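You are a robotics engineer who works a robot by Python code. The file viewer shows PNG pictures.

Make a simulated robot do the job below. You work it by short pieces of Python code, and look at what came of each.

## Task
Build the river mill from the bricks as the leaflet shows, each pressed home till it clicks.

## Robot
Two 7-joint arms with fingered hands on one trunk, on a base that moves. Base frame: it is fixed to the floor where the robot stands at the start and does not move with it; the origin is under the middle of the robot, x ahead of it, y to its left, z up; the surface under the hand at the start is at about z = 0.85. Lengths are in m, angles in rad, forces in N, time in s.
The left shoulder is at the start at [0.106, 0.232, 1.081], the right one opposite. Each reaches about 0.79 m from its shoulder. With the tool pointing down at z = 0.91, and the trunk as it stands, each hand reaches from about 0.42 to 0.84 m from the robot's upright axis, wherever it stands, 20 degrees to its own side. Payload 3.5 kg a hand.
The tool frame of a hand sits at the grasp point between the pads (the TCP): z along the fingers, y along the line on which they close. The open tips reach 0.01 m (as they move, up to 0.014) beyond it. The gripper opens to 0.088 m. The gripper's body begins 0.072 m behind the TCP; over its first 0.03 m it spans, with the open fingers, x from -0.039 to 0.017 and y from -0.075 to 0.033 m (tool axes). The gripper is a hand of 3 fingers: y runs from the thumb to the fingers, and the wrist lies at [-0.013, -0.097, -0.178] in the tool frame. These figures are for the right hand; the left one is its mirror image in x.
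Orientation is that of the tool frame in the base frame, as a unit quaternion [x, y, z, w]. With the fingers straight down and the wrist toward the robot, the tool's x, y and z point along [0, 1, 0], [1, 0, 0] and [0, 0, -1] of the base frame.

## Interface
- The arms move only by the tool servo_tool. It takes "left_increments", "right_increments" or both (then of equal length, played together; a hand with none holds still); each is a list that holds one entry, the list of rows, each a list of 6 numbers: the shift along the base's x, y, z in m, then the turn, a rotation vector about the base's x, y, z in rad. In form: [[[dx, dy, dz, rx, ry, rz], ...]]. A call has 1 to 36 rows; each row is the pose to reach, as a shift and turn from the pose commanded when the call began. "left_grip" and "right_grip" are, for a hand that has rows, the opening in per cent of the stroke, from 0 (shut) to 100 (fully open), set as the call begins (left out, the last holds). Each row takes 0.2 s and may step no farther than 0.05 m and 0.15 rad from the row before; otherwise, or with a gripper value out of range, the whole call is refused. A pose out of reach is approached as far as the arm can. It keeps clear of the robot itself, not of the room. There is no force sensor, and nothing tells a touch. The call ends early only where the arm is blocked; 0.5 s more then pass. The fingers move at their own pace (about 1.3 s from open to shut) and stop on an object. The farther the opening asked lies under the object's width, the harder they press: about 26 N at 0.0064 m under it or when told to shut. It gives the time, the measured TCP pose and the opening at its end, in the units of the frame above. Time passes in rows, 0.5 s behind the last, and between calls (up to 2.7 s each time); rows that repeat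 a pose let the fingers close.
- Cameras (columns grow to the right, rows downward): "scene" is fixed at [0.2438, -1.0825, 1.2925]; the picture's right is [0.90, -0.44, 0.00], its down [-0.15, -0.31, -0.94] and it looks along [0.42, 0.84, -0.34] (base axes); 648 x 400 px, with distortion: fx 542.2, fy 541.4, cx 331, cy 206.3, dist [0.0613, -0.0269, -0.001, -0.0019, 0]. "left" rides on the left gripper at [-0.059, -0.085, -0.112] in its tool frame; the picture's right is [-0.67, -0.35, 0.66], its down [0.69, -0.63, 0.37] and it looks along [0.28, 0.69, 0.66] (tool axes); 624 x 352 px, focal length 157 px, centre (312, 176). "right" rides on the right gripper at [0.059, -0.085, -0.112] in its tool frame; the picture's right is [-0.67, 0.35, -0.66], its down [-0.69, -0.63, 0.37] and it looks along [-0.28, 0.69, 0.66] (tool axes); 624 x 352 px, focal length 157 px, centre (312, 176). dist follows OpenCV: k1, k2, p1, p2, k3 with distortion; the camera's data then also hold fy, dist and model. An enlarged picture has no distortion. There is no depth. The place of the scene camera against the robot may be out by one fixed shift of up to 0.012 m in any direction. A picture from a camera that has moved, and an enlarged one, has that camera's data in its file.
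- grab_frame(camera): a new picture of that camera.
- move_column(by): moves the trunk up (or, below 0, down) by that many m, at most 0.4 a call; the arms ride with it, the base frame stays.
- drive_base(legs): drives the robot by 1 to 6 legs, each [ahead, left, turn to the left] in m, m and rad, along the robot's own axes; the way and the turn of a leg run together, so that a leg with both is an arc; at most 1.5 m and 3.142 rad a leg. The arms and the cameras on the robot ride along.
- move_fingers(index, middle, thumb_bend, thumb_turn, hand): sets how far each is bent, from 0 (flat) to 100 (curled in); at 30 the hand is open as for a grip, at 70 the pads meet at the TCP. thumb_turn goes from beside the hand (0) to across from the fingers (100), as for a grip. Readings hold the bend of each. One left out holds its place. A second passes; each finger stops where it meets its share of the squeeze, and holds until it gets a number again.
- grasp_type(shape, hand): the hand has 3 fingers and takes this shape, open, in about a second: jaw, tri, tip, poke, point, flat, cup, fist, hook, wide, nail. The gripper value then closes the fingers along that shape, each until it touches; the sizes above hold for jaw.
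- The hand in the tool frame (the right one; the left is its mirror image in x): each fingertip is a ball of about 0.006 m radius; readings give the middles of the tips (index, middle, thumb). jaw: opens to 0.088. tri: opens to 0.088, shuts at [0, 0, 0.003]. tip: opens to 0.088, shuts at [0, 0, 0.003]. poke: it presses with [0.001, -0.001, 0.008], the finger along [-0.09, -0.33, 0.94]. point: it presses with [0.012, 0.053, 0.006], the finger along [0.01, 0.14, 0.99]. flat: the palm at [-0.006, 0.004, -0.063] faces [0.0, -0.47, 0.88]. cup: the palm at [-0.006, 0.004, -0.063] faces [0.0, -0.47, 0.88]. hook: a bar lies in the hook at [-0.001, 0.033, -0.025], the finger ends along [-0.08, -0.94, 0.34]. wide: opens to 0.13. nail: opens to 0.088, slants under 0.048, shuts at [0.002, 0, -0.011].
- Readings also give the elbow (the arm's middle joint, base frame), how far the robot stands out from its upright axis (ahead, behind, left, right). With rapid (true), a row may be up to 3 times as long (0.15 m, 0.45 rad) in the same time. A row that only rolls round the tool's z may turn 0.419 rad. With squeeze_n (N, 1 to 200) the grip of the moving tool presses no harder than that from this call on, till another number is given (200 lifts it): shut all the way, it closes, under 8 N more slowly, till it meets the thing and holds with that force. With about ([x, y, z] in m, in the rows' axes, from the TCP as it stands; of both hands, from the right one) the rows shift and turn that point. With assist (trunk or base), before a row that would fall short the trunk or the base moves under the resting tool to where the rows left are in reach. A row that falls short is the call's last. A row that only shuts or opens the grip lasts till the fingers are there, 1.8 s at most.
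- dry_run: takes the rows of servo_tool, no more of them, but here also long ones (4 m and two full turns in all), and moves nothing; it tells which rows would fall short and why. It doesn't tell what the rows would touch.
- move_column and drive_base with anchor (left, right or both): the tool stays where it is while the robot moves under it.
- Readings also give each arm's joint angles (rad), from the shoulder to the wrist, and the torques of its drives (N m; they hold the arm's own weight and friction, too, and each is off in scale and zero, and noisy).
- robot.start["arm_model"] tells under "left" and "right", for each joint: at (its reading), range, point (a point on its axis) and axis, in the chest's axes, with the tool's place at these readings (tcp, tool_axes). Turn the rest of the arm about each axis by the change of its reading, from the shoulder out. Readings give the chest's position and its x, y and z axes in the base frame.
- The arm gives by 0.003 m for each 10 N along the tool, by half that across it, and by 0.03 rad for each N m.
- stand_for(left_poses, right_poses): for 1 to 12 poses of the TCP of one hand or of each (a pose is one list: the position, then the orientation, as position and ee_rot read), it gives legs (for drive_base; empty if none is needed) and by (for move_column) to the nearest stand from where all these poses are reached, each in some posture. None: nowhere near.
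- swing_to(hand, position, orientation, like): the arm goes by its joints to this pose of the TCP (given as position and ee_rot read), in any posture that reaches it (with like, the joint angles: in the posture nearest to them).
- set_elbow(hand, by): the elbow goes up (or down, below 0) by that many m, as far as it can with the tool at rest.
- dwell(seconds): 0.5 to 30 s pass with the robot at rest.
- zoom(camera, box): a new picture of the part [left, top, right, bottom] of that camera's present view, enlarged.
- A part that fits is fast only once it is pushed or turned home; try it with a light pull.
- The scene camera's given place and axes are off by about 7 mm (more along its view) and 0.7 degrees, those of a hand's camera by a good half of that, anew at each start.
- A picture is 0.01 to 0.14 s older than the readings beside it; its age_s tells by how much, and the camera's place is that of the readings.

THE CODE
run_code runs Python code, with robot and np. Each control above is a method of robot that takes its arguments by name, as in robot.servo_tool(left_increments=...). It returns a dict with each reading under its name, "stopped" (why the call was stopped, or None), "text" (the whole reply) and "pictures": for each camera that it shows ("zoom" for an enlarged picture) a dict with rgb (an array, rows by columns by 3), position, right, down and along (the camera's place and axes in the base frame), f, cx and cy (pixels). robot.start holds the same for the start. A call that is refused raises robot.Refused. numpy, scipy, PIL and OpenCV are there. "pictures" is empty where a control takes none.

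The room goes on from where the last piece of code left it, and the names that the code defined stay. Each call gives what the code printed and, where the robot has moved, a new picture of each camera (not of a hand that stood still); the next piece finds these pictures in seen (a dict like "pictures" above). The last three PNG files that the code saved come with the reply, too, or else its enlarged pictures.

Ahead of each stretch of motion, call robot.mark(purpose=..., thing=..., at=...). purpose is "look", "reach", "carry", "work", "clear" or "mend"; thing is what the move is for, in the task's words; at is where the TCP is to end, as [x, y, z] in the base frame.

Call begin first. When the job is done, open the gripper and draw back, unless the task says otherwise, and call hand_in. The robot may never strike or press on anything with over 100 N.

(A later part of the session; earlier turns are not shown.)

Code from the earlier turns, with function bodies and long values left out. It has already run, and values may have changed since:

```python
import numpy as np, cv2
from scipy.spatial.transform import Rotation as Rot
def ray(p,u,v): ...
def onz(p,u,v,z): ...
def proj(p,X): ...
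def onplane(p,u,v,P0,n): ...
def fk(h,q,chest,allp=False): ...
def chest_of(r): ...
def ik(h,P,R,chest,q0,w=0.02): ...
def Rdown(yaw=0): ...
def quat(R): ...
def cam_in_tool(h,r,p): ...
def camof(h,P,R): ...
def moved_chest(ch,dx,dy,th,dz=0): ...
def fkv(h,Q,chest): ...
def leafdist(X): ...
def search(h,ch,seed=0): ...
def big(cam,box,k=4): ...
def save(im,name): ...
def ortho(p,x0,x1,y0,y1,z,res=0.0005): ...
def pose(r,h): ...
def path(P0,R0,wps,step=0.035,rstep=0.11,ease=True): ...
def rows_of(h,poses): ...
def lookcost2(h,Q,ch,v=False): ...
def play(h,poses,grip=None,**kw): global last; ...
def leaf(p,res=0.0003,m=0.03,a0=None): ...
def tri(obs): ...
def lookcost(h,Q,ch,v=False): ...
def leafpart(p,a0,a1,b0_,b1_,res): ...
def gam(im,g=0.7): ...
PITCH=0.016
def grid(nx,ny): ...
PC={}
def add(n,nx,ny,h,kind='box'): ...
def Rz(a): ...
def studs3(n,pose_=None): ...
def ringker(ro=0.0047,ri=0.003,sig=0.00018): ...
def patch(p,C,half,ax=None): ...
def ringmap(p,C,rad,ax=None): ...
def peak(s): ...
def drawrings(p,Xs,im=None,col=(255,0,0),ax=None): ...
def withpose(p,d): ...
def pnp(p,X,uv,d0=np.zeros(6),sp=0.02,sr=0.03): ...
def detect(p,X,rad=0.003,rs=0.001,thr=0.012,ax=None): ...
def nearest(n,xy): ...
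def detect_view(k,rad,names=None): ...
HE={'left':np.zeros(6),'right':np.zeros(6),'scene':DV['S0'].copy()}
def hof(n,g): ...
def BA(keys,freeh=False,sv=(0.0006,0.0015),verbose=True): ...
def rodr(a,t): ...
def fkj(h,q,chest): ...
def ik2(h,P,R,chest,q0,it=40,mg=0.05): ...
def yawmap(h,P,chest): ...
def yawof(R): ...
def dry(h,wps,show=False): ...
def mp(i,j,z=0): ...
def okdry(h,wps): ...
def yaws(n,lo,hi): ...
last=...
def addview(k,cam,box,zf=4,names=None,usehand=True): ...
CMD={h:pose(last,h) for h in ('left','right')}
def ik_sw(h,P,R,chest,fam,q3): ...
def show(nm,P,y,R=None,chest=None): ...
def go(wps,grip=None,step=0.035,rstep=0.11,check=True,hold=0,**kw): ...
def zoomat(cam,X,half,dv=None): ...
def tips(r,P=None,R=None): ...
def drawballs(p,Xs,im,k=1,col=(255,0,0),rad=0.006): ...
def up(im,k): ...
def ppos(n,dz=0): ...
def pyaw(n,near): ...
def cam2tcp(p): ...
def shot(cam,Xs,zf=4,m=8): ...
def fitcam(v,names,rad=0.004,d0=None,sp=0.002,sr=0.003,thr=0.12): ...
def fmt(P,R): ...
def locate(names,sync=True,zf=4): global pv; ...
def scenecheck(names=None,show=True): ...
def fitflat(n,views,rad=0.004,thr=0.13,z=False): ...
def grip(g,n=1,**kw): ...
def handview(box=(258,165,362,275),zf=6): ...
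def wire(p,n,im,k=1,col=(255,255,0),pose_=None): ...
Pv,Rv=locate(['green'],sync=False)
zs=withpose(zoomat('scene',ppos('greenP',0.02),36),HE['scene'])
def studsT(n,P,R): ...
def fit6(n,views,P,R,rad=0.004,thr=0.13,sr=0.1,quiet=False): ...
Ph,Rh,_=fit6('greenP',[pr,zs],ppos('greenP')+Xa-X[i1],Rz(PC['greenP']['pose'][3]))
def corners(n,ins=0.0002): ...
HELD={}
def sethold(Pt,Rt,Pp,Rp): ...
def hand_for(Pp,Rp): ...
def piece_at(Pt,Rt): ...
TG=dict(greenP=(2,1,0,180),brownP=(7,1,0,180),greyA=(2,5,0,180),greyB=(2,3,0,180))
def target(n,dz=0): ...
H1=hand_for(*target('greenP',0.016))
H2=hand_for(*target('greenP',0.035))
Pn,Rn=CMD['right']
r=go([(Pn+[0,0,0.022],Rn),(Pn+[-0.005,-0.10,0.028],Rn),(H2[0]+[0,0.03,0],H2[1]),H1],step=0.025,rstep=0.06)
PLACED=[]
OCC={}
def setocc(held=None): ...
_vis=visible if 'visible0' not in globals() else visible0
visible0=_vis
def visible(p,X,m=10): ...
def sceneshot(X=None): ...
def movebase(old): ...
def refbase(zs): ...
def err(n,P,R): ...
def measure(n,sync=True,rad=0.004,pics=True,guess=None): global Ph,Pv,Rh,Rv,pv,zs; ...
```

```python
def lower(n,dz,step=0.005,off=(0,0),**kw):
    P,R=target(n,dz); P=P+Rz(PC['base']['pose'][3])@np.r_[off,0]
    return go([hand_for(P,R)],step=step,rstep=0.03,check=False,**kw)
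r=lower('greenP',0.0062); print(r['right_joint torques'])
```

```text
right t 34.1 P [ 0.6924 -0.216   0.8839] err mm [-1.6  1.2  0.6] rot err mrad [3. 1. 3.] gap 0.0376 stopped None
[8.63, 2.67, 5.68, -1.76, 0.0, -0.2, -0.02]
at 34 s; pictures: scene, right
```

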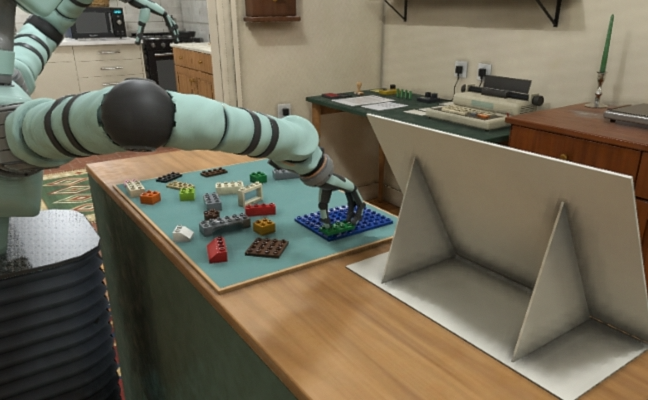

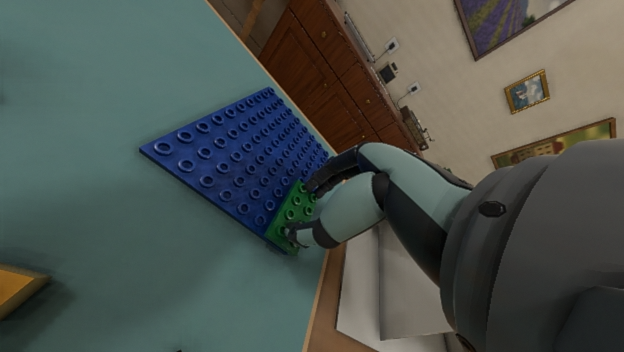

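```python
d,w=measure('greenP')
```

```text
base studs [41] drop 0 rms 0.22 pose [ 728.2 -162.9  858.1] 8.01
right fit {'base': 43} drop 0 rms 0.12 d [ 0.9  0.5 -0.7 -1.4  0.2  0.6]
hand P [ 692.4 -217.2  883.5] yaw 6.32 tilt mrad [-25.7 -39.9] | cmd err [-1.7 -0.   0.2] [3. 2. 2.]
greenP studs [6, 6] drop 0 rms 0.16 P [ 685.7 -217.2  870.9] yaw -171.89 up [ 1. -2.] sd [0.  0.  0.  3.3 1.6 1.2]
in hand [ 1.1 -7.1 12.3]
>> greenP off target (i,j,up) mm [-1.64  0.2   6.37] turn mrad [2. 1. 1.]
at 34 s; pictures: m.png
```

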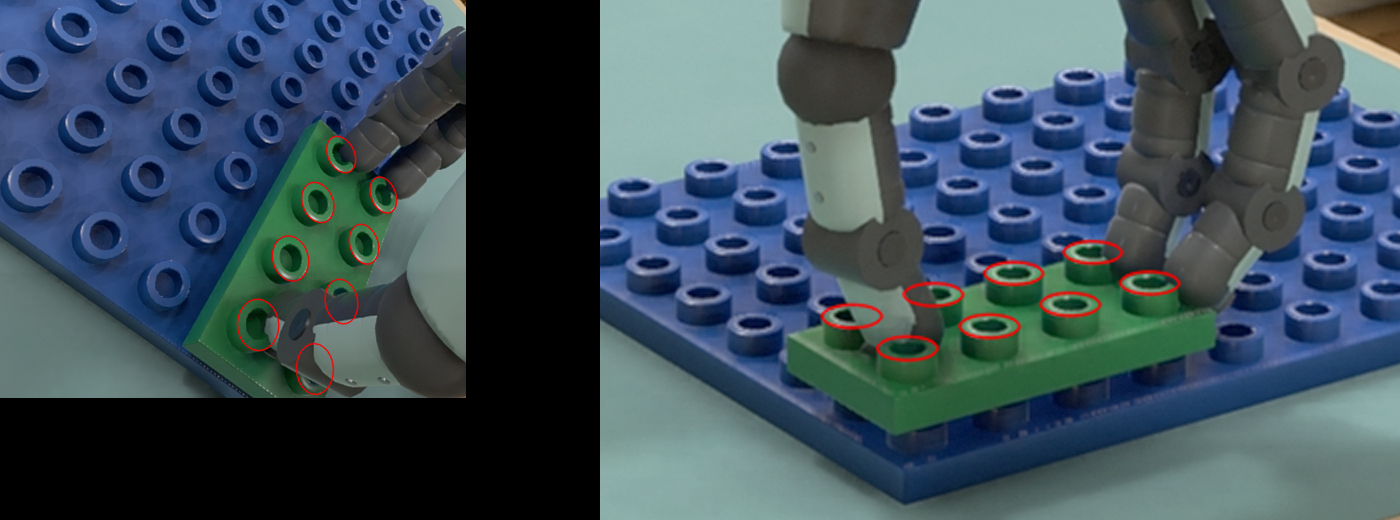

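```python
def seq(n,dzs,off=(0,0),**kw):
    ps=[]
    for dz in dzs:
        P,R=target(n,dz); ps.append(hand_for(P+Rz(PC['base']['pose'][3])@np.r_[off,0],R))
    r=play('right',ps,**kw); print(r['right_joint torques']); return r
r=seq('greenP',[0.006,0.005,0.0035,0.002])
```

```text
right t 35.4 P [ 0.6937 -0.2195  0.8815] err mm [-0.3 -2.3  2.4] rot err mrad [-5. -4. -1.] gap 0.0301 stopped None
[6.89, 1.08, 4.36, 0.01, 0.79, -0.01, -0.11]
at 35 s; pictures: scene, right
```

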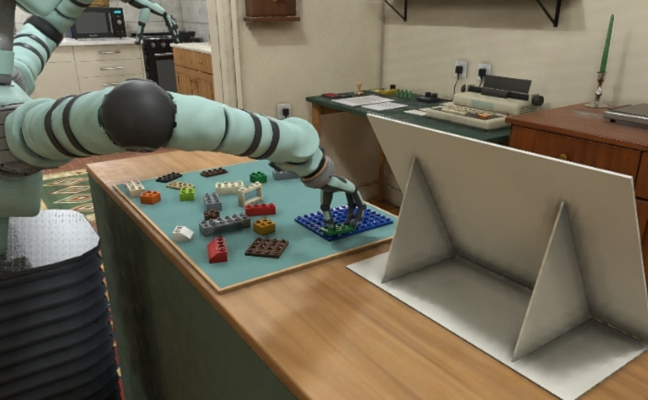

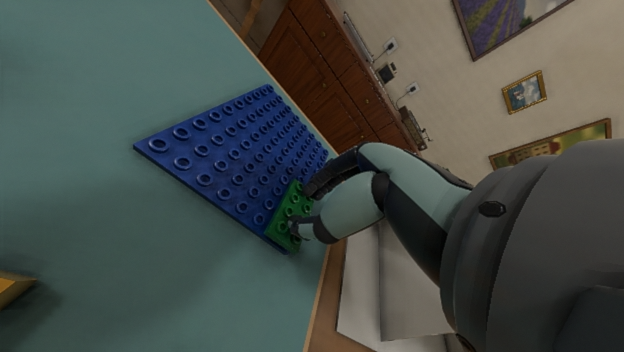

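```python
d,w=measure('greenP',sync=False)
```

```text
base studs [41] drop 0 rms 0.16 pose [ 728.5 -162.7  858.1] 8.22
BASE MOVED [0.3 0.2 0.  3.3]
right fit {'base': 42} drop 0 rms 0.14 d [ 0.3  0.6  1.1 -0.6 -1.   3.3]
hand P [ 694.  -218.8  881. ] yaw 6.16 tilt mrad [-29.8 -46. ] | cmd err [ 0.  -1.7  1.8] [-2. -5. -2.]
greenP studs [5, 4] drop 0 rms 0.21 P [ 687.8 -217.1  867.9] yaw -171.87 up [75. 59.] sd [0.  0.1 0.  3.8 1.7 1.5]
in hand [ 2.8 -6.6 12.7]
>> greenP off target (i,j,up) mm [-0.06 -0.07  3.41] turn mrad [-48.  82.   0.]
at 35 s; pictures: m.png
```

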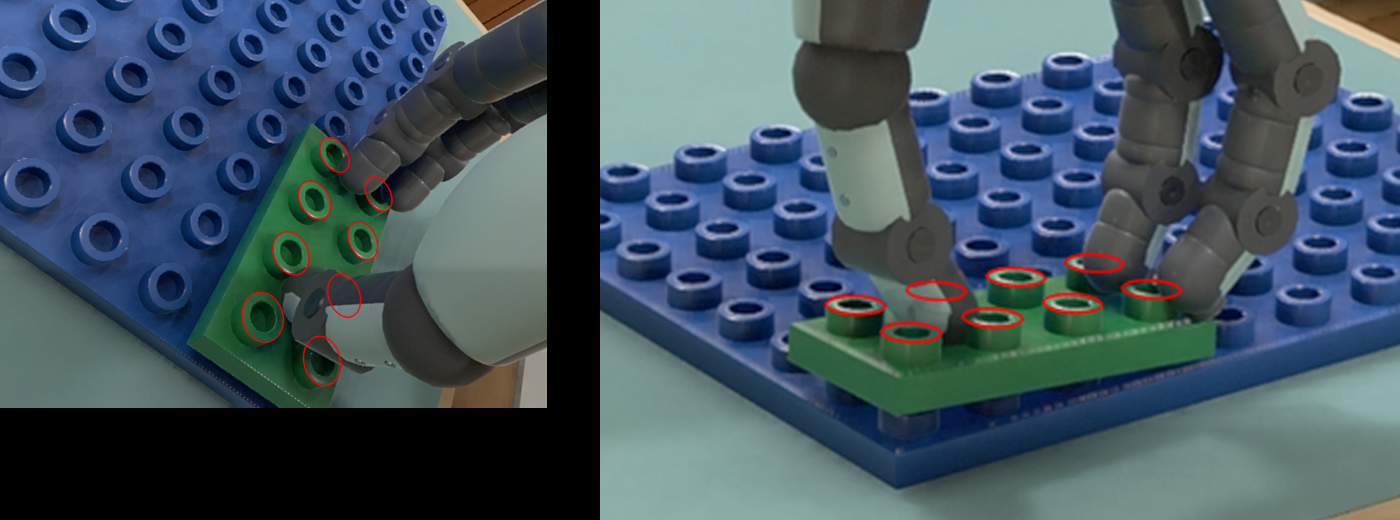

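```python
def tipsin(P,R): return ((tips(last,Pv,Rv)-P)@R*1000).round(1)
B=Rz(PC['base']['pose'][3]); print(tipsin(target('greenP')[0],B))
robot.mark(purpose='work',thing='green 2x4 plate',at=CMD['right'][0].tolist())
r=grip(41,2); print(r['right_joint torques'])
```

```text
[[ 22.9   0.6  13.9]
 [ 28.3 -12.8  13.9]
 [-13.4  -0.9  13.8]]
right t 36.6 P [ 0.6942 -0.2167  0.8808] err mm [0.2 0.5 1.7] rot err mrad [-2. -4.  3.] gap 0.0364 stopped None
tips [[4.8, 23.9, 2.9], [-9.8, 23.6, 2.2], [-0.2, -23.3, 2.0]] [53.0, 54.0, 53.0, 100.0]
[6.99, 1.91, 4.36, -0.65, 0.16, 0.1, -0.07]
at 37 s; pictures: scene, right
```

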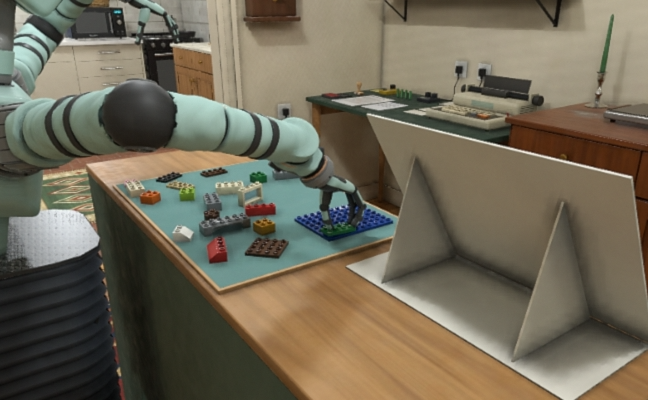

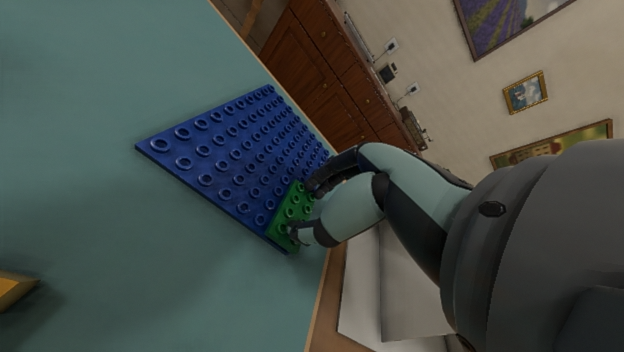

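```python
d,w=measure('greenP',sync=False,guess=(Ph,Rh)); print(tipsin(target('greenP')[0],B))
```

```text
base studs [42] drop 0 rms 0.13 pose [ 728.4 -162.2  858.1] 8.17
BASE MOVED [-0.1  0.4  0.  -0.9]
right fit {'base': 42} drop 0 rms 0.13 d [ 0.2 -0.3  0.4 -0.8  1.1  0.4]
hand P [ 693.8 -217.7  880.2] yaw 6.34 tilt mrad [-30.9 -43.4] | cmd err [-0.2 -0.6  1.1] [-3. -2.  2.]
greenP studs [6, 6] drop 0 rms 0.29 P [ 687.6 -216.7  867. ] yaw -171.99 up [65. 30.] sd [0.  0.  0.  3.4 1.6 1.3]
in hand [ 2.2 -6.5 12.9]
>> greenP off target (i,j,up) mm [-0.08 -0.08  2.51] turn mrad [-21.  69.  -2.]
[[ 30.    1.9  13.6]
 [ 29.2 -12.6  14.8]
 [-17.3  -1.5  12.8]]
at 37 s; pictures: m.png
```

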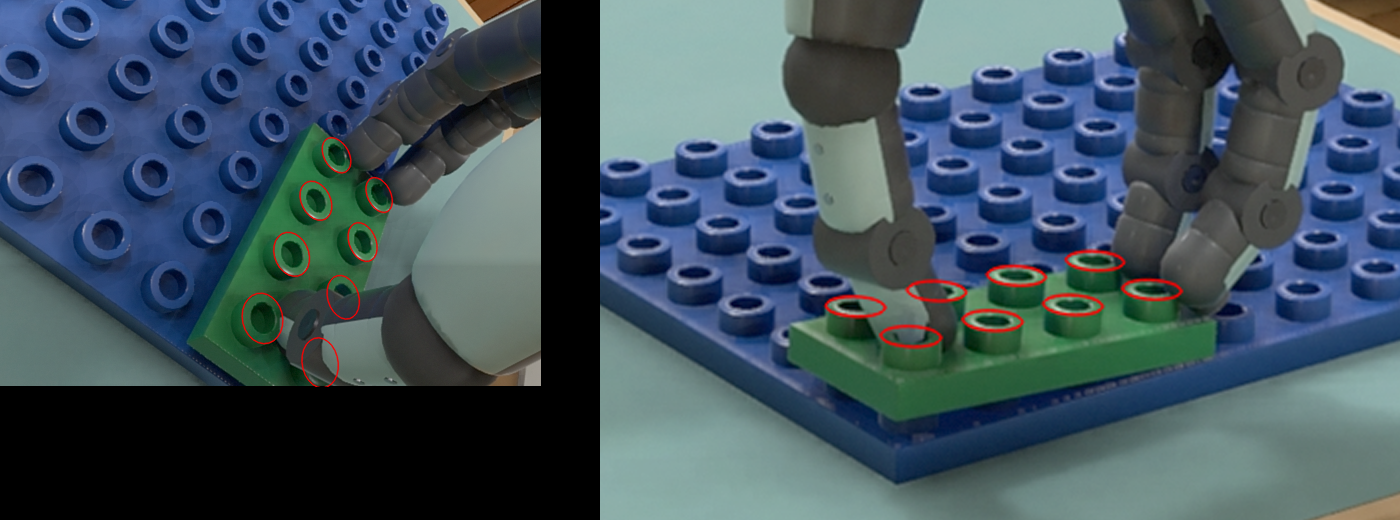

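```python
def dz(ds,**kw):
    P0,R0=CMD['right']; r=play('right',[(P0+[0,0,d],R0) for d in ds],**kw); print(r['right_joint torques'],(np.array(r['right_fingertips'])*1000).round(1).tolist()); return r
r=dz([-0.0015,-0.003,-0.005])
```

```text
right t 38.0 P [ 0.6947 -0.2184  0.8792] err mm [ 0.7 -1.2  5.1] rot err mrad [-4. -3.  5.] gap 0.0361 stopped None
[3.95, 1.44, 2.02, -0.02, 0.41, 0.61, -0.04] [[4.8, 23.9, 2.9], [-9.8, 23.6, 2.2], [0.2, -23.6, 2.8]]
at 38 s; pictures: scene
```

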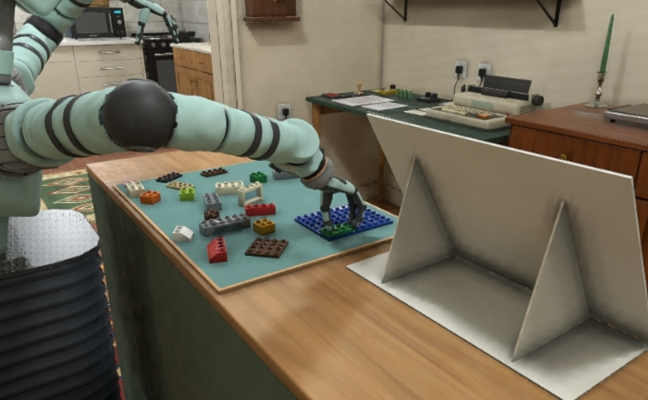

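```python
d,w=measure('greenP',sync=False,guess=(Ph-[0,0,0.001],Rh)); print(tipsin(target('greenP')[0],B))
```

```text
base studs [42] drop 0 rms 0.15 pose [ 728.4 -162.1  858.1] 8.11
right fit {'base': 43} drop 0 rms 0.13 d [ 0.7 -0.8 -0.4 -0.2  0.5  0.8]
hand P [ 694.4 -218.3  878.4] yaw 6.43 tilt mrad [-31.6 -43.2] | cmd err [ 0.4 -1.1  4.3] [-4. -2.  3.]
greenP studs [6, 6] drop 0 rms 0.26 P [ 687.6 -216.6  866. ] yaw -171.9 up [29. 19.] sd [0.  0.  0.  3.6 1.5 1.2]
in hand [ 2.9 -7.1 12.1]
>> greenP off target (i,j,up) mm [-0.15 -0.01  1.44] turn mrad [-15.  31.  -1.]
[[ 30.5   1.3  11.8]
 [ 29.7 -13.3  13. ]
 [-17.1  -1.8  10.2]]
at 38 s; pictures: m.png
```

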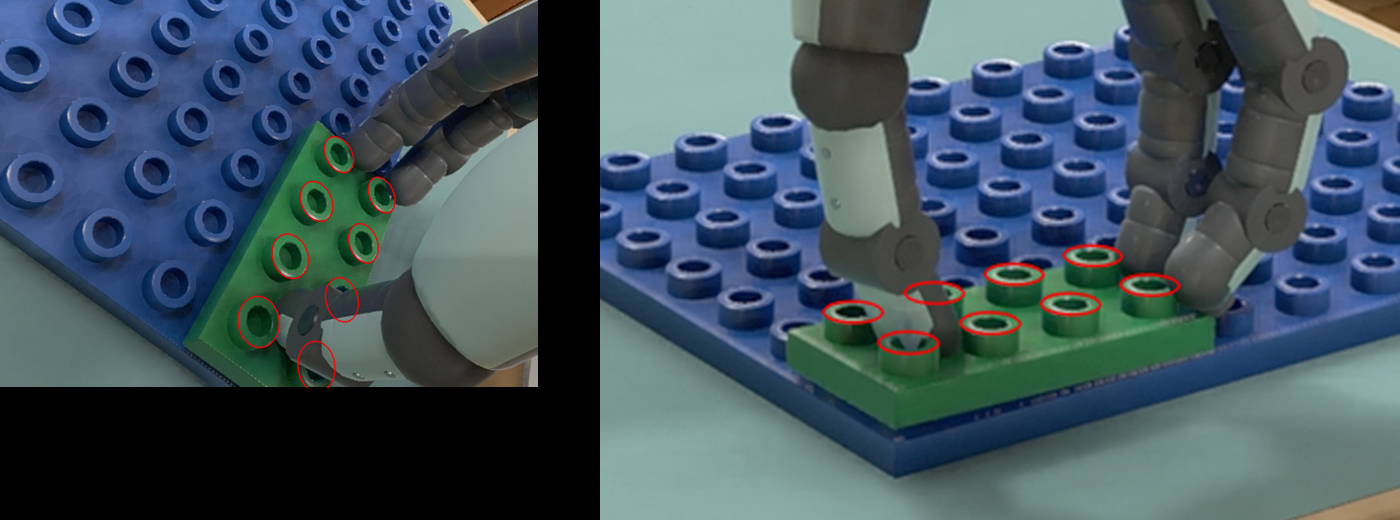

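```python
P0,R0=CMD['right']; piv=P0+R0@np.array([0,0.02,0.003]); ps=[]
for t in (0.33,0.66,1):
    Q=Rot.from_rotvec(-0.05*t*B[:,1]).as_matrix(); ps.append((piv+Q@(P0-piv)+[0,0,-0.003*t]+B[:,1]*0.001*t,Q@R0))
print(robot.dry_run(right_increments=[rows_of('right',ps)])['text'])
r=play('right',ps); print(r['right_joint torques'])
```

```text
every row is in reach
right fingertips at the last pose, as now bent (base frame): [[0.717, -0.209, 0.869], [0.719, -0.224, 0.87], [0.67, -0.219, 0.865]]
right t 39.0 P [ 0.6924 -0.2161  0.877 ] err mm [-1.4  0.1  6.9] rot err mrad [ 6. -6.  6.] gap 0.0377 stopped None
[0.99, 0.34, 0.02, 0.95, 0.64, 0.95, -0.11]
at 39 s; pictures: scene, right
```

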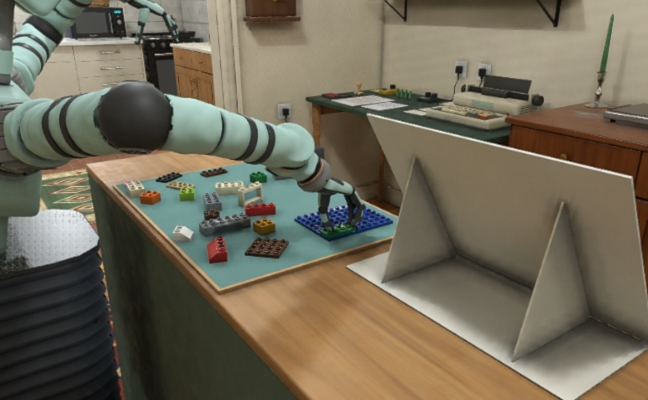

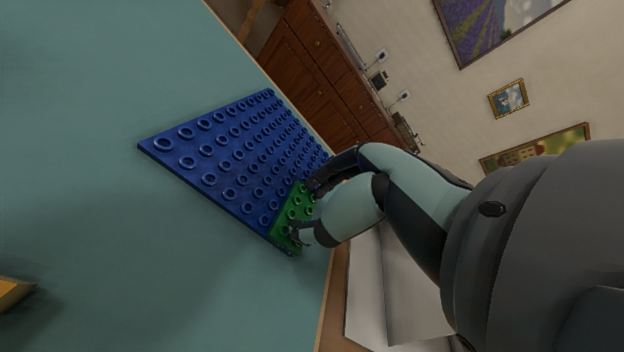

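```python
d,w=measure('greenP',sync=False,guess=target('greenP',0.0007)); print(tipsin(target('greenP')[0],B))
```

```text
base studs [40] drop 0 rms 0.15 pose [ 728.3 -162.2  858.1] 8.09
right fit {'base': 41} drop 0 rms 0.12 d [-0.7  0.1  0.9  0.4 -2.1 -0.7]
hand P [ 693.6 -216.   877.4] yaw 6.53 tilt mrad [-16.3 -93.8] | cmd err [-0.2  0.2  7.2] [ 4. -3.  5.]
greenP studs [6, 7] drop 0 rms 0.17 P [ 687.6 -216.6  865. ] yaw -171.88 up [-4. 26.] sd [0.  0.  0.  3.1 1.3 1.1]
in hand [ 0.3 -7.1 11.8]
>> greenP off target (i,j,up) mm [-0.11 -0.03  0.45] turn mrad [-26.  -1.  -1.]
[[ 30.9   3.6  12.5]
 [ 30.7 -11.1  12.6]
 [-16.6  -0.7   8.4]]
at 39 s; pictures: m.png
```

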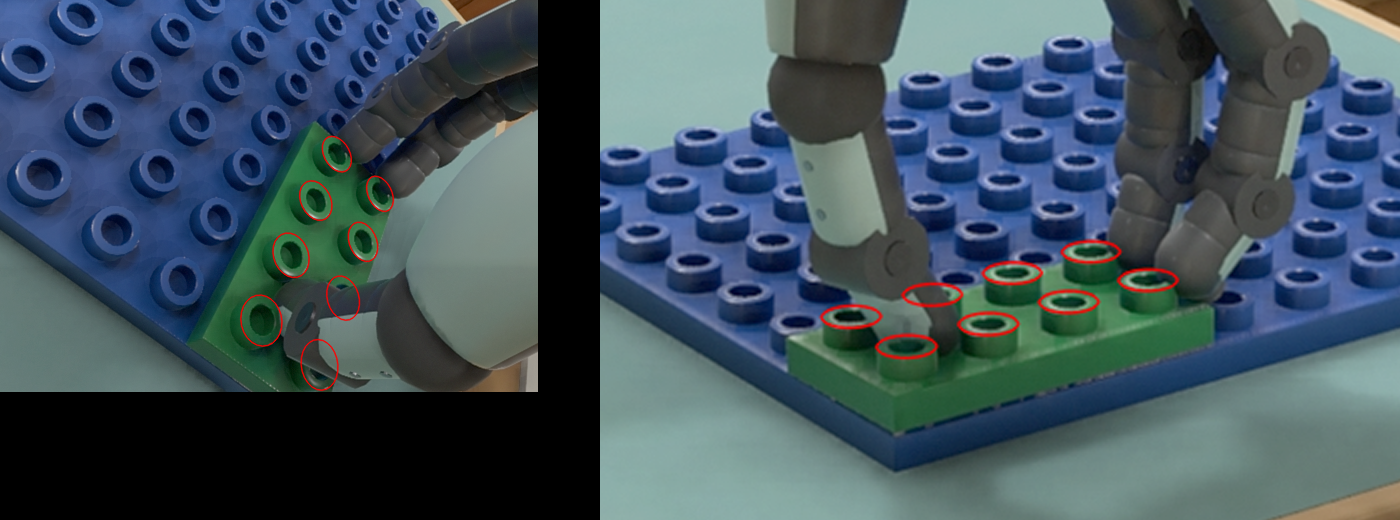

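```python
P0,R0=CMD['right']; ps=[]
for t in (0.5,1):
    Q=Rot.from_rotvec(0.03*t*B[:,0]).as_matrix(); ps.append((P0+[0,0,-0.004*t],Q@R0))
r=play('right',ps); print(r['right_joint torques'])
```

```text
right t 39.8 P [ 0.6936 -0.2146  0.8773] err mm [-0.2  1.6 11.2] rot err mrad [-7. -7. -0.] gap 0.0368 stopped None
[-1.57, -1.23, -2.52, 1.51, 0.92, 1.31, -0.14]
at 40 s; pictures: scene
```

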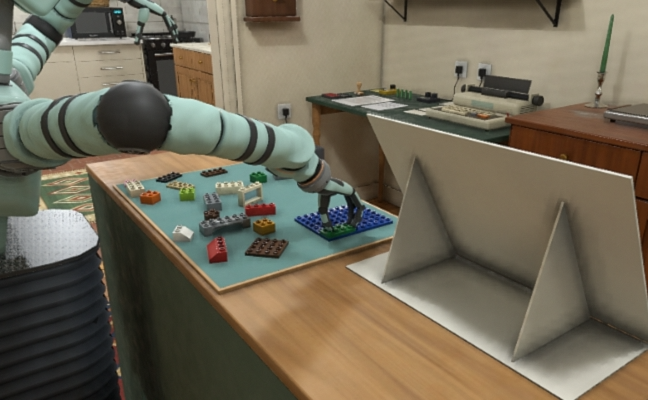

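```python
d,w=measure('greenP',sync=False,guess=target('greenP',0.0003)); print(tipsin(target('greenP')[0],B))
```

```text
base studs [40] drop 0 rms 0.16 pose [ 728.3 -162.1  858.1] 8.09
right fit {'base': 42} drop 0 rms 0.14 d [-0.1 -0.3 -0.4 -0.7 -2.1 -0.7]
hand P [ 693.2 -215.4  876.8] yaw 6.00 tilt mrad [  4.1 -93.2] | cmd err [-0.5  0.8 10.6] [-5. -7. -2.]
greenP studs [6, 7] drop 0 rms 0.26 P [ 687.6 -216.6  864.6] yaw -171.87 up [-2.  1.] sd [0.  0.  0.  3.2 1.4 1.2]
in hand [-0.6 -6.8 11.6]
>> greenP off target (i,j,up) mm [-0.07  0.01  0.04] turn mrad [-1. -2. -1.]
[[ 30.    4.3  11.5]
 [ 30.7  -9.9  11.2]
 [-16.1  -1.1   7.9]]
at 40 s; pictures: m.png
```

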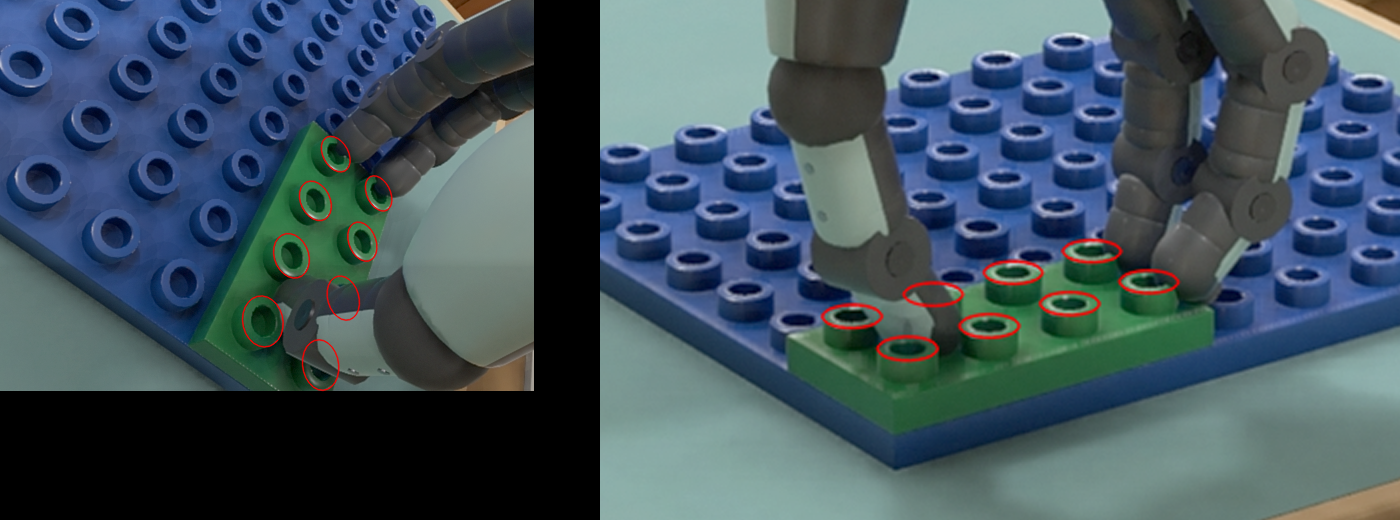

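```python
robot.mark(purpose='clear',thing='green 2x4 plate',at=(CMD['right'][0]+[0,0,0.05]).tolist())
def place(n):
    P,R=target(n); PC[n]['pose']=np.r_[P,np.arctan2(R[1,0],R[0,0])]
    if n not in PLACED: PLACED.append(n)
r=dz([0.004,0.008,0.012,0.015,0.017])
```

```text
right t 41.3 P [ 0.695  -0.2161  0.8846] err mm [1.2 0.1 1.5] rot err mrad [-4. -7. -3.] gap 0.0386 stopped None
[8.42, 2.68, 5.62, -1.6, -0.11, -0.17, -0.02] [[4.7, 23.3, 3.4], [-8.0, 24.2, 2.1], [2.4, -28.3, 2.3]]
at 41 s; pictures: scene, right
```

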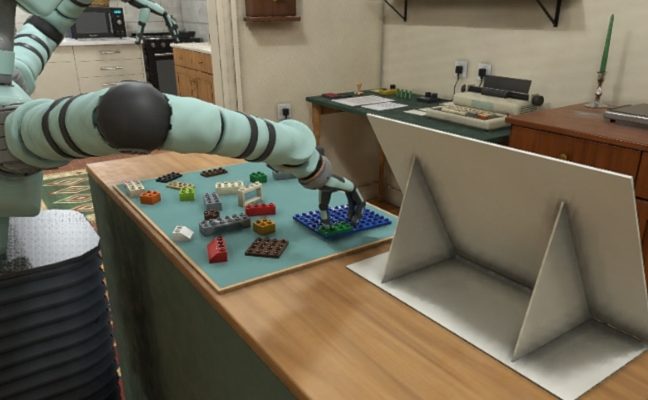

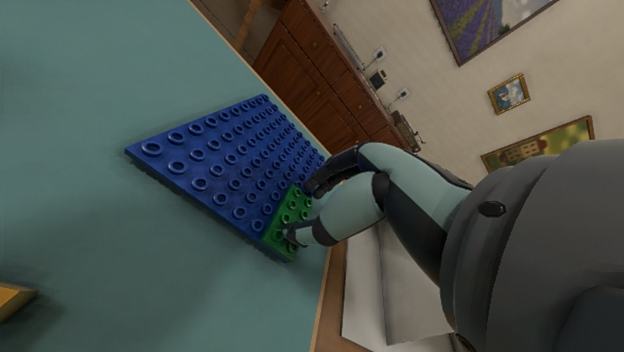

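```python
OCC.clear(); zs=sceneshot()
Pb,Rb,_=fit6('base',[zs],ppos('base'),Rz(PC['base']['pose'][3]),rad=0.006)
Pg,Rg,_=fit6('greenP',[zs],*target('greenP'),rad=0.006)
save(up(drawrings(zs,studsT('greenP',*target('greenP'))),2),'a.png')
```

```text
base studs [44] drop 0 rms 0.19 P [ 725.5 -163.   861.1] yaw 7.8 up [23. 18.] sd [0.1 0.2 0.1 0.5 0.4 0.5]
greenP studs [4] drop 0 rms 0.14 P [ 694.1 -218.2  862.7] yaw -173.45 up [14.  1.] sd [ 4.1  8.1  3.9 99.  14.3 14.5]
at 42 s; pictures: a.png
```

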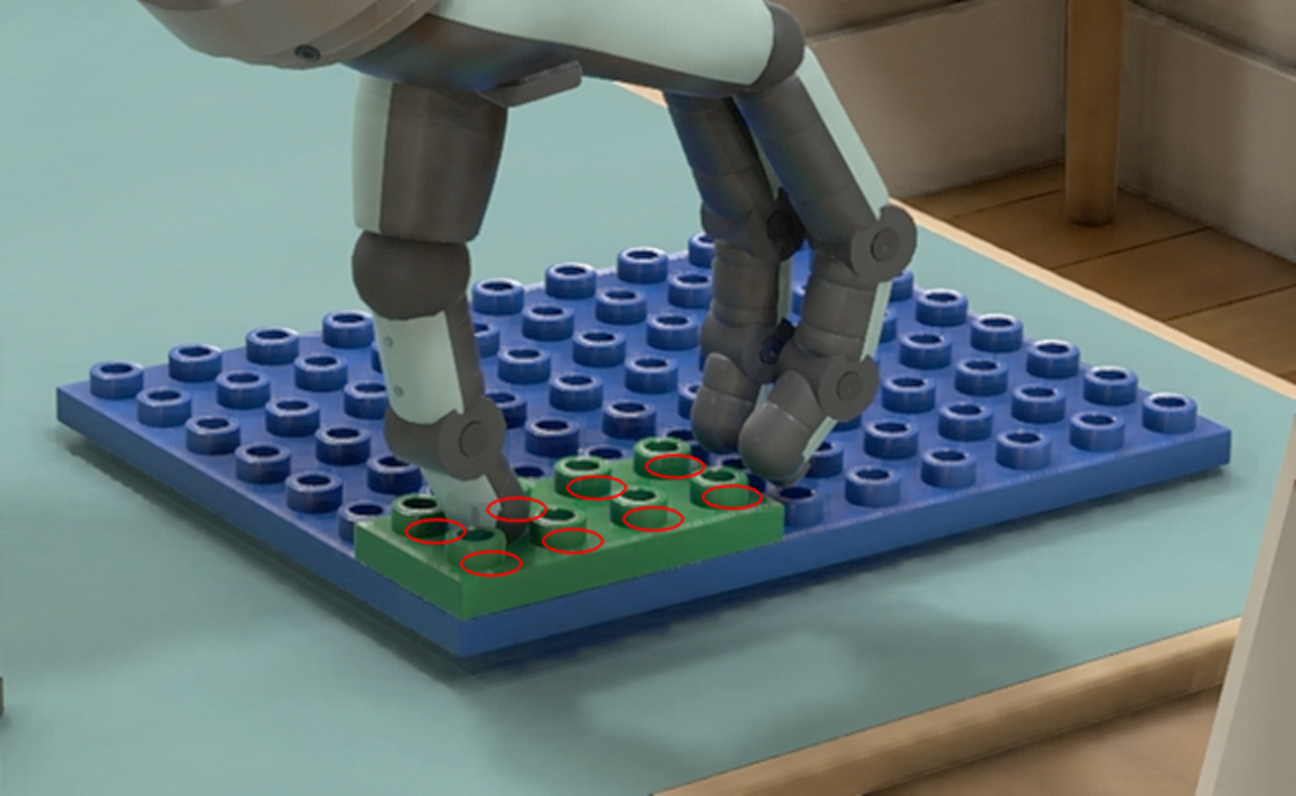

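```python
robot.mark(purpose='mend',thing='green 2x4 plate',at=CMD['right'][0].tolist())
P0,R0=CMD['right']; piv=P0+R0@np.array([0.001,-0.026,0.002]); ps=[]
for t in np.linspace(0,1,7)[1:]:
    Q=Rot.from_rotvec(0.2*t*B[:,1]).as_matrix(); ps.append((piv+Q@(P0-piv)+[0,0,-0.002*t],Q@R0))
t=robot.dry_run(right_increments=[rows_of('right',ps)])['text']; print(t)
if t.startswith('every'):
    r=play('right',ps); print(r['right_joint torques'],r['right_joint angles'],(np.array(r['right_fingertips'])*1000).round(1).tolist())
```

```text
every row is in reach
right fingertips at the last pose, as now bent (base frame): [[0.717, -0.209, 0.87], [0.718, -0.223, 0.871], [0.668, -0.219, 0.877]]
right t 43.3 P [ 0.6941 -0.2166  0.8792] err mm [ 0.  -0.5  3.2] rot err mrad [ 2. -9.  4.] gap 0.038 stopped None
[6.17, 1.8, 3.13, -0.48, 0.25, 0.36, -0.06] [1.754, 1.637, -1.726, 1.641, -1.817, 0.906, -2.906] [[5.1, 22.6, 3.3], [-9.5, 25.5, 3.3], [0.6, -24.8, 1.7]]
at 43 s; pictures: scene, right
```

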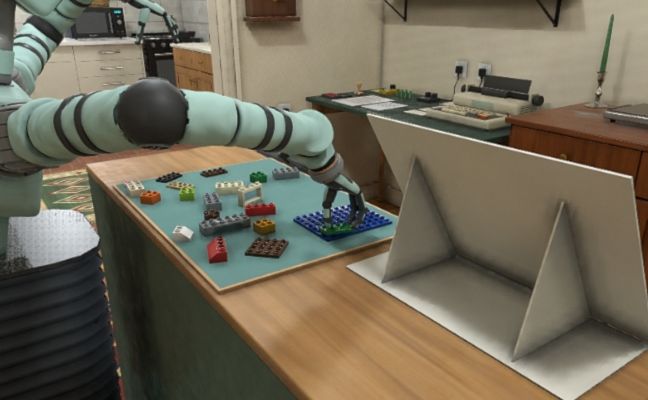

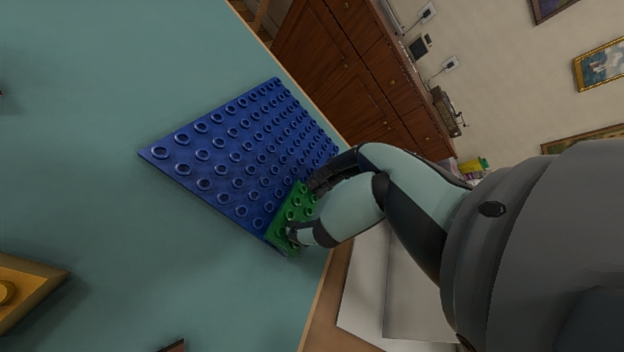

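```python
OCC.clear(); zs=sceneshot()
Pb,Rb,_=fit6('base',[zs],Pb,Rb,rad=0.006)
save(up(gam(zs['rgb']),2),'a.png')
```

```text
base studs [37] drop 0 rms 0.16 P [ 725.5 -163.   858.2] yaw 7.7 up [-0. -0.] sd [0.1 0.3 0.1 0.5 0.4 0.5]
at 46 s; pictures: a.png
```

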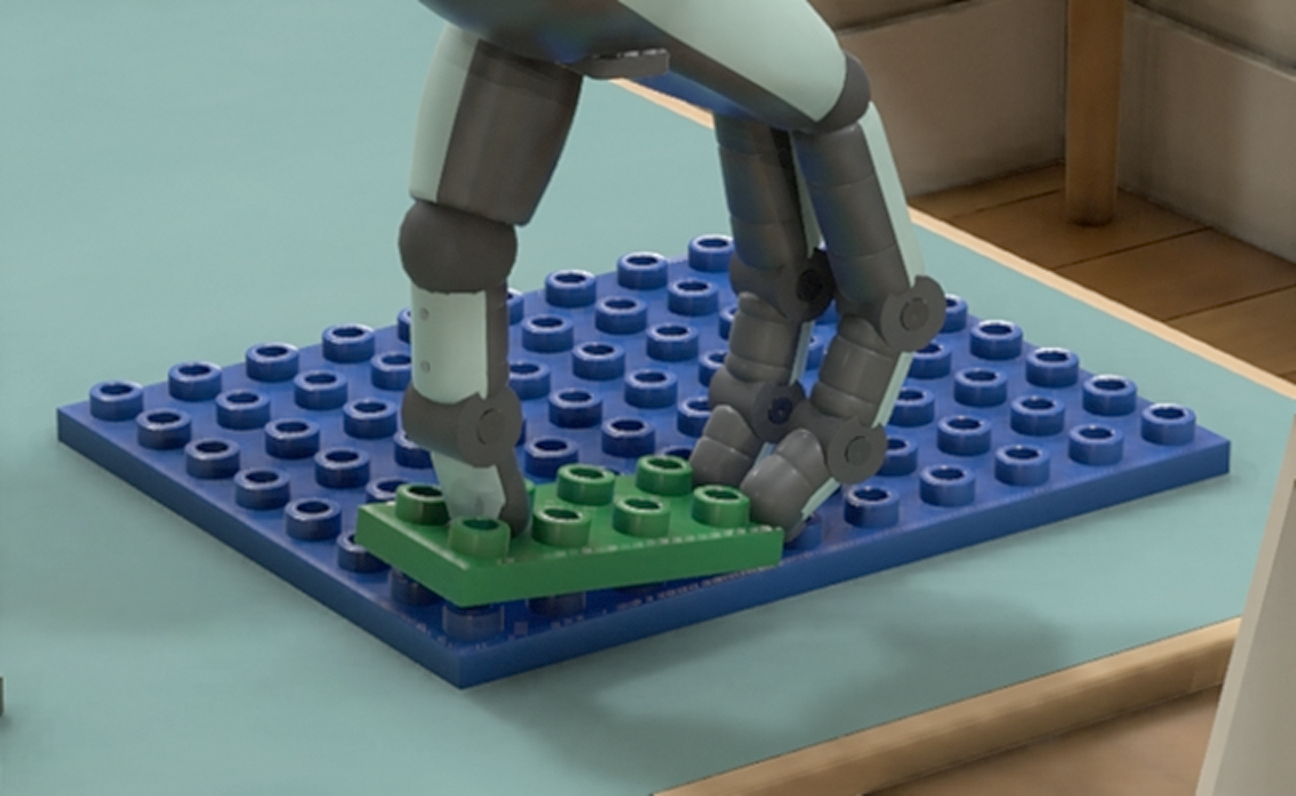

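```python
print(last['right_bend'])
r=robot.move_fingers(hand='right',thumb_bend=43); last=r
print(r['right_position'],r['right_bend'],(np.array(r['right_fingertips'])*1000).round(1).tolist(),r['right_joint torques'],r['stopped'])
```

```text
[54.0, 53.0, 52.0, 100.0]
[0.6941, -0.2167, 0.8791] [54.0, 53.0, 46.0, 100.0] [[4.3, 24.1, 2.7], [-9.5, 25.5, 3.3], [-2.3, -36.8, 2.7]] [6.4, 2.08, 3.33, -0.59, 0.21, 0.33, -0.01] None
at 50 s; pictures: scene, right
```

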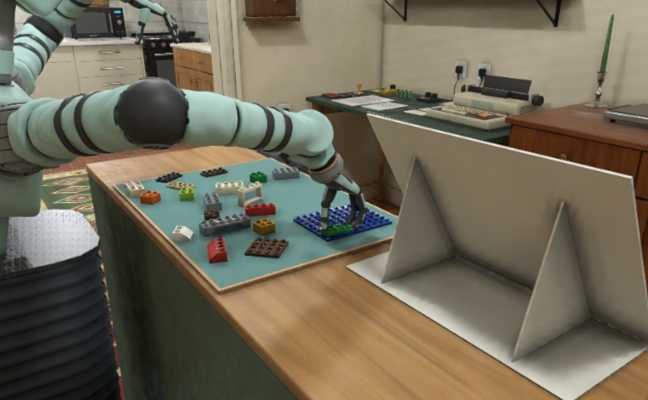

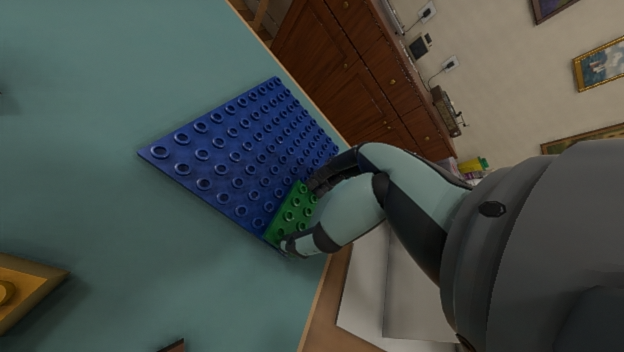

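```python
zs=sceneshot(); Pb,Rb,_=fit6('base',[zs],Pb,Rb,rad=0.006)
save(up(gam(zs['rgb']),2),'a.png'); save(gam(big('right',[250,165,354,275],6)['rgb']),'b.png')
```

```text
base studs [36] drop 0 rms 0.14 P [ 725.4 -162.9  858.2] yaw 7.68 up [-0. -0.] sd [0.1 0.3 0.1 0.5 0.4 0.5]
at 55 s; pictures: a.png, b.png
```

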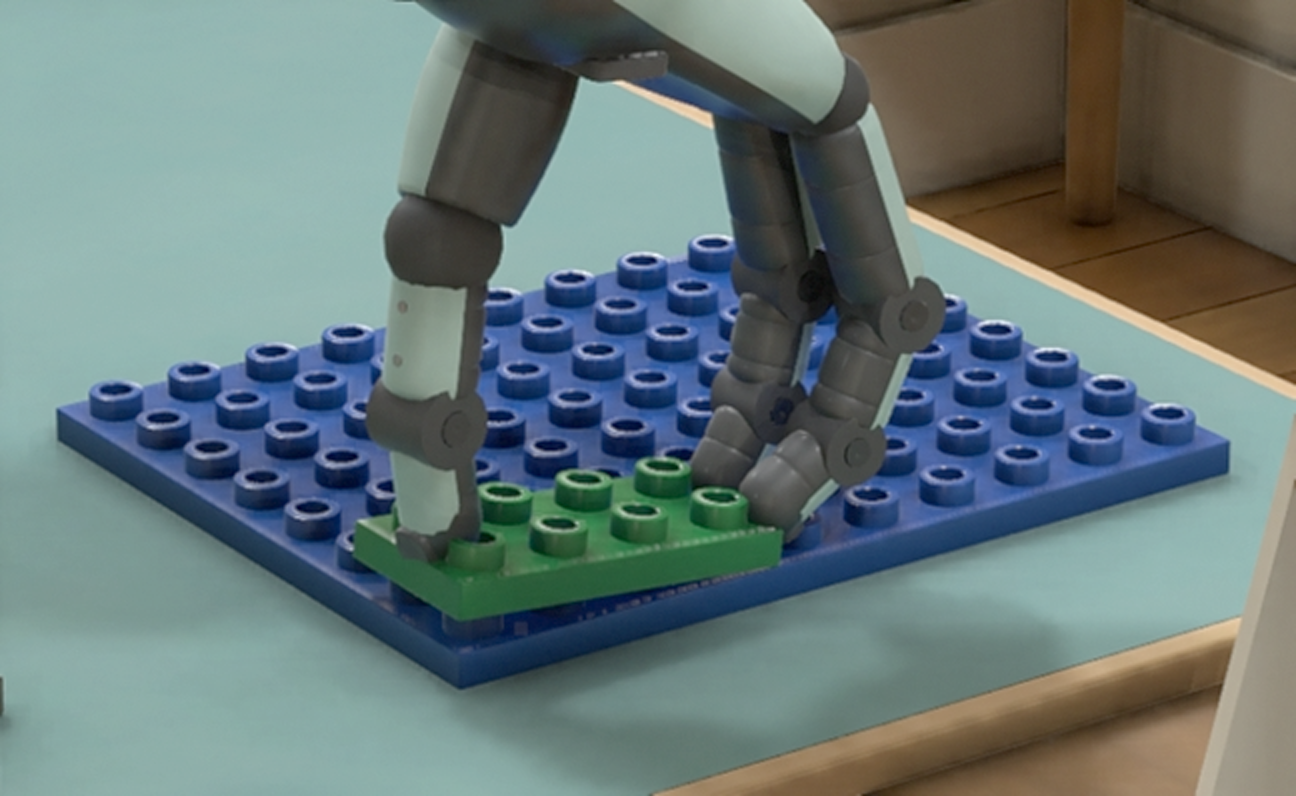

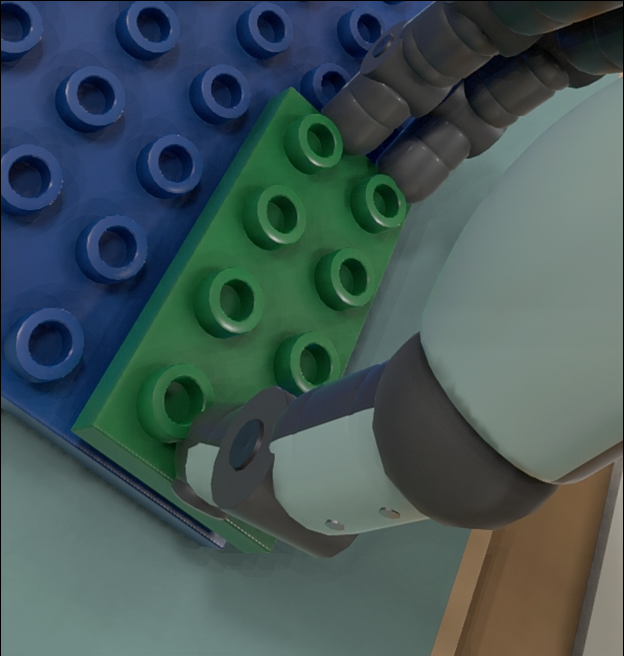

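```python
r=robot.move_fingers(hand='right',thumb_bend=33); last=r
print(r['right_position'],r['right_bend'],(np.array(r['right_fingertips'])*1000).round(1).tolist(),r['right_joint torques'],r['stopped'])
robot.mark(purpose='clear',thing='green 2x4 plate',at=(CMD['right'][0]+[0,0,0.02]).tolist())
P0,R0=CMD['right']
r=go([(P0+[0,0,0.008],R0),(P0+[0,0,0.022],6)],step=0.006,rstep=0.05)
print(r['right_bend'],(np.array(r['right_fingertips'])*1000).round(1).tolist(),r['right_joint torques'])
```

```text
[0.6941, -0.2165, 0.879] [54.0, 53.0, 37.0, 100.0] [[4.3, 24.1, 2.7], [-9.1, 24.0, 2.8], [-1.5, -35.2, 4.0]] [6.48, 2.33, 3.27, -0.79, 0.13, 0.46, -0.08] None
right t 60.8 P [ 0.6938 -0.2147  0.8995] err mm [-0.3  1.4  1.5] rot err mrad [-7. -5.  1.] gap 0.056 stopped None
[53.0, 53.0, 36.0, 100.0] [[4.3, 24.1, 2.7], [-9.1, 24.0, 2.8], [-3.6, -46.0, 1.6]] [8.32, 2.89, 5.7, -1.75, 0.0, -0.22, -0.09]
at 61 s; pictures: scene, right
```

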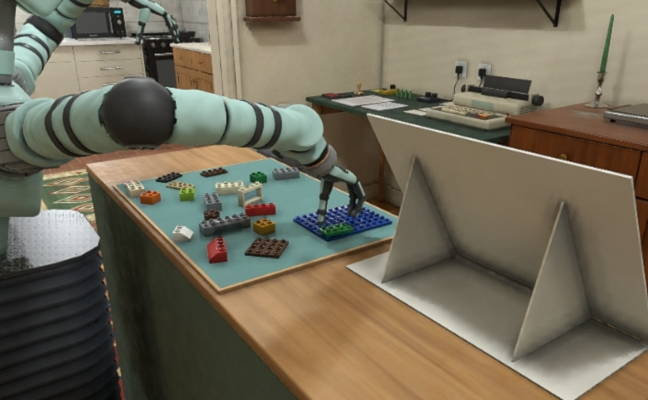

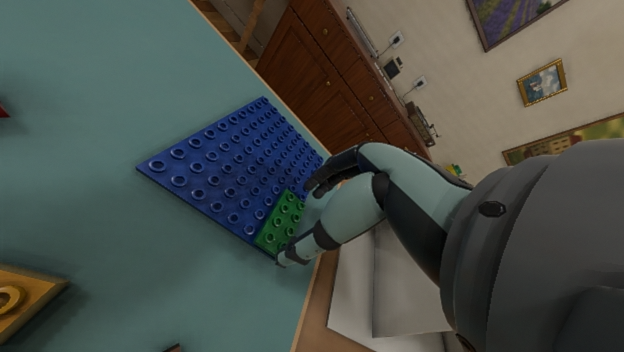

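```python
OCC.clear(); zs=sceneshot(); refbase(zs)
d,w=measure('greenP',sync=False,guess=target('greenP',0.002),rad=0.005)
save(up(gam(zs['rgb']),2),'a.png')
```

```text
base studs [51] drop 0 rms 0.2 pose [ 725.4 -162.8  858.1] 7.68
BASE MOVED [-3.  -0.5  0.  -8.4]
base studs [48] drop 0 rms 0.16 pose [ 725.4 -162.8  858.1] 7.68
right fit {'base': 42} drop 0 rms 0.11 d [-1.1 -0.1 -0.6  0.4  1.6  0.9]
hand P [ 694.2 -215.5  898.8] yaw 5.95 tilt mrad [-5.4 -4.3] | cmd err [0.1 0.7 0.9] [-5. -4. -1.]
greenP studs [7, 8] drop 0 rms 0.09 P [ 684.1 -216.8  866.9] yaw -172.39 up [72.  8.] sd [0.  0.  0.  3.  1.4 1.1]
in hand [ -0.1 -10.3  31.9]
>> greenP off target (i,j,up) mm [-0.16 -0.04  2.35] turn mrad [ 2. 73. -1.]
at 61 s; pictures: m.png, a.png
```

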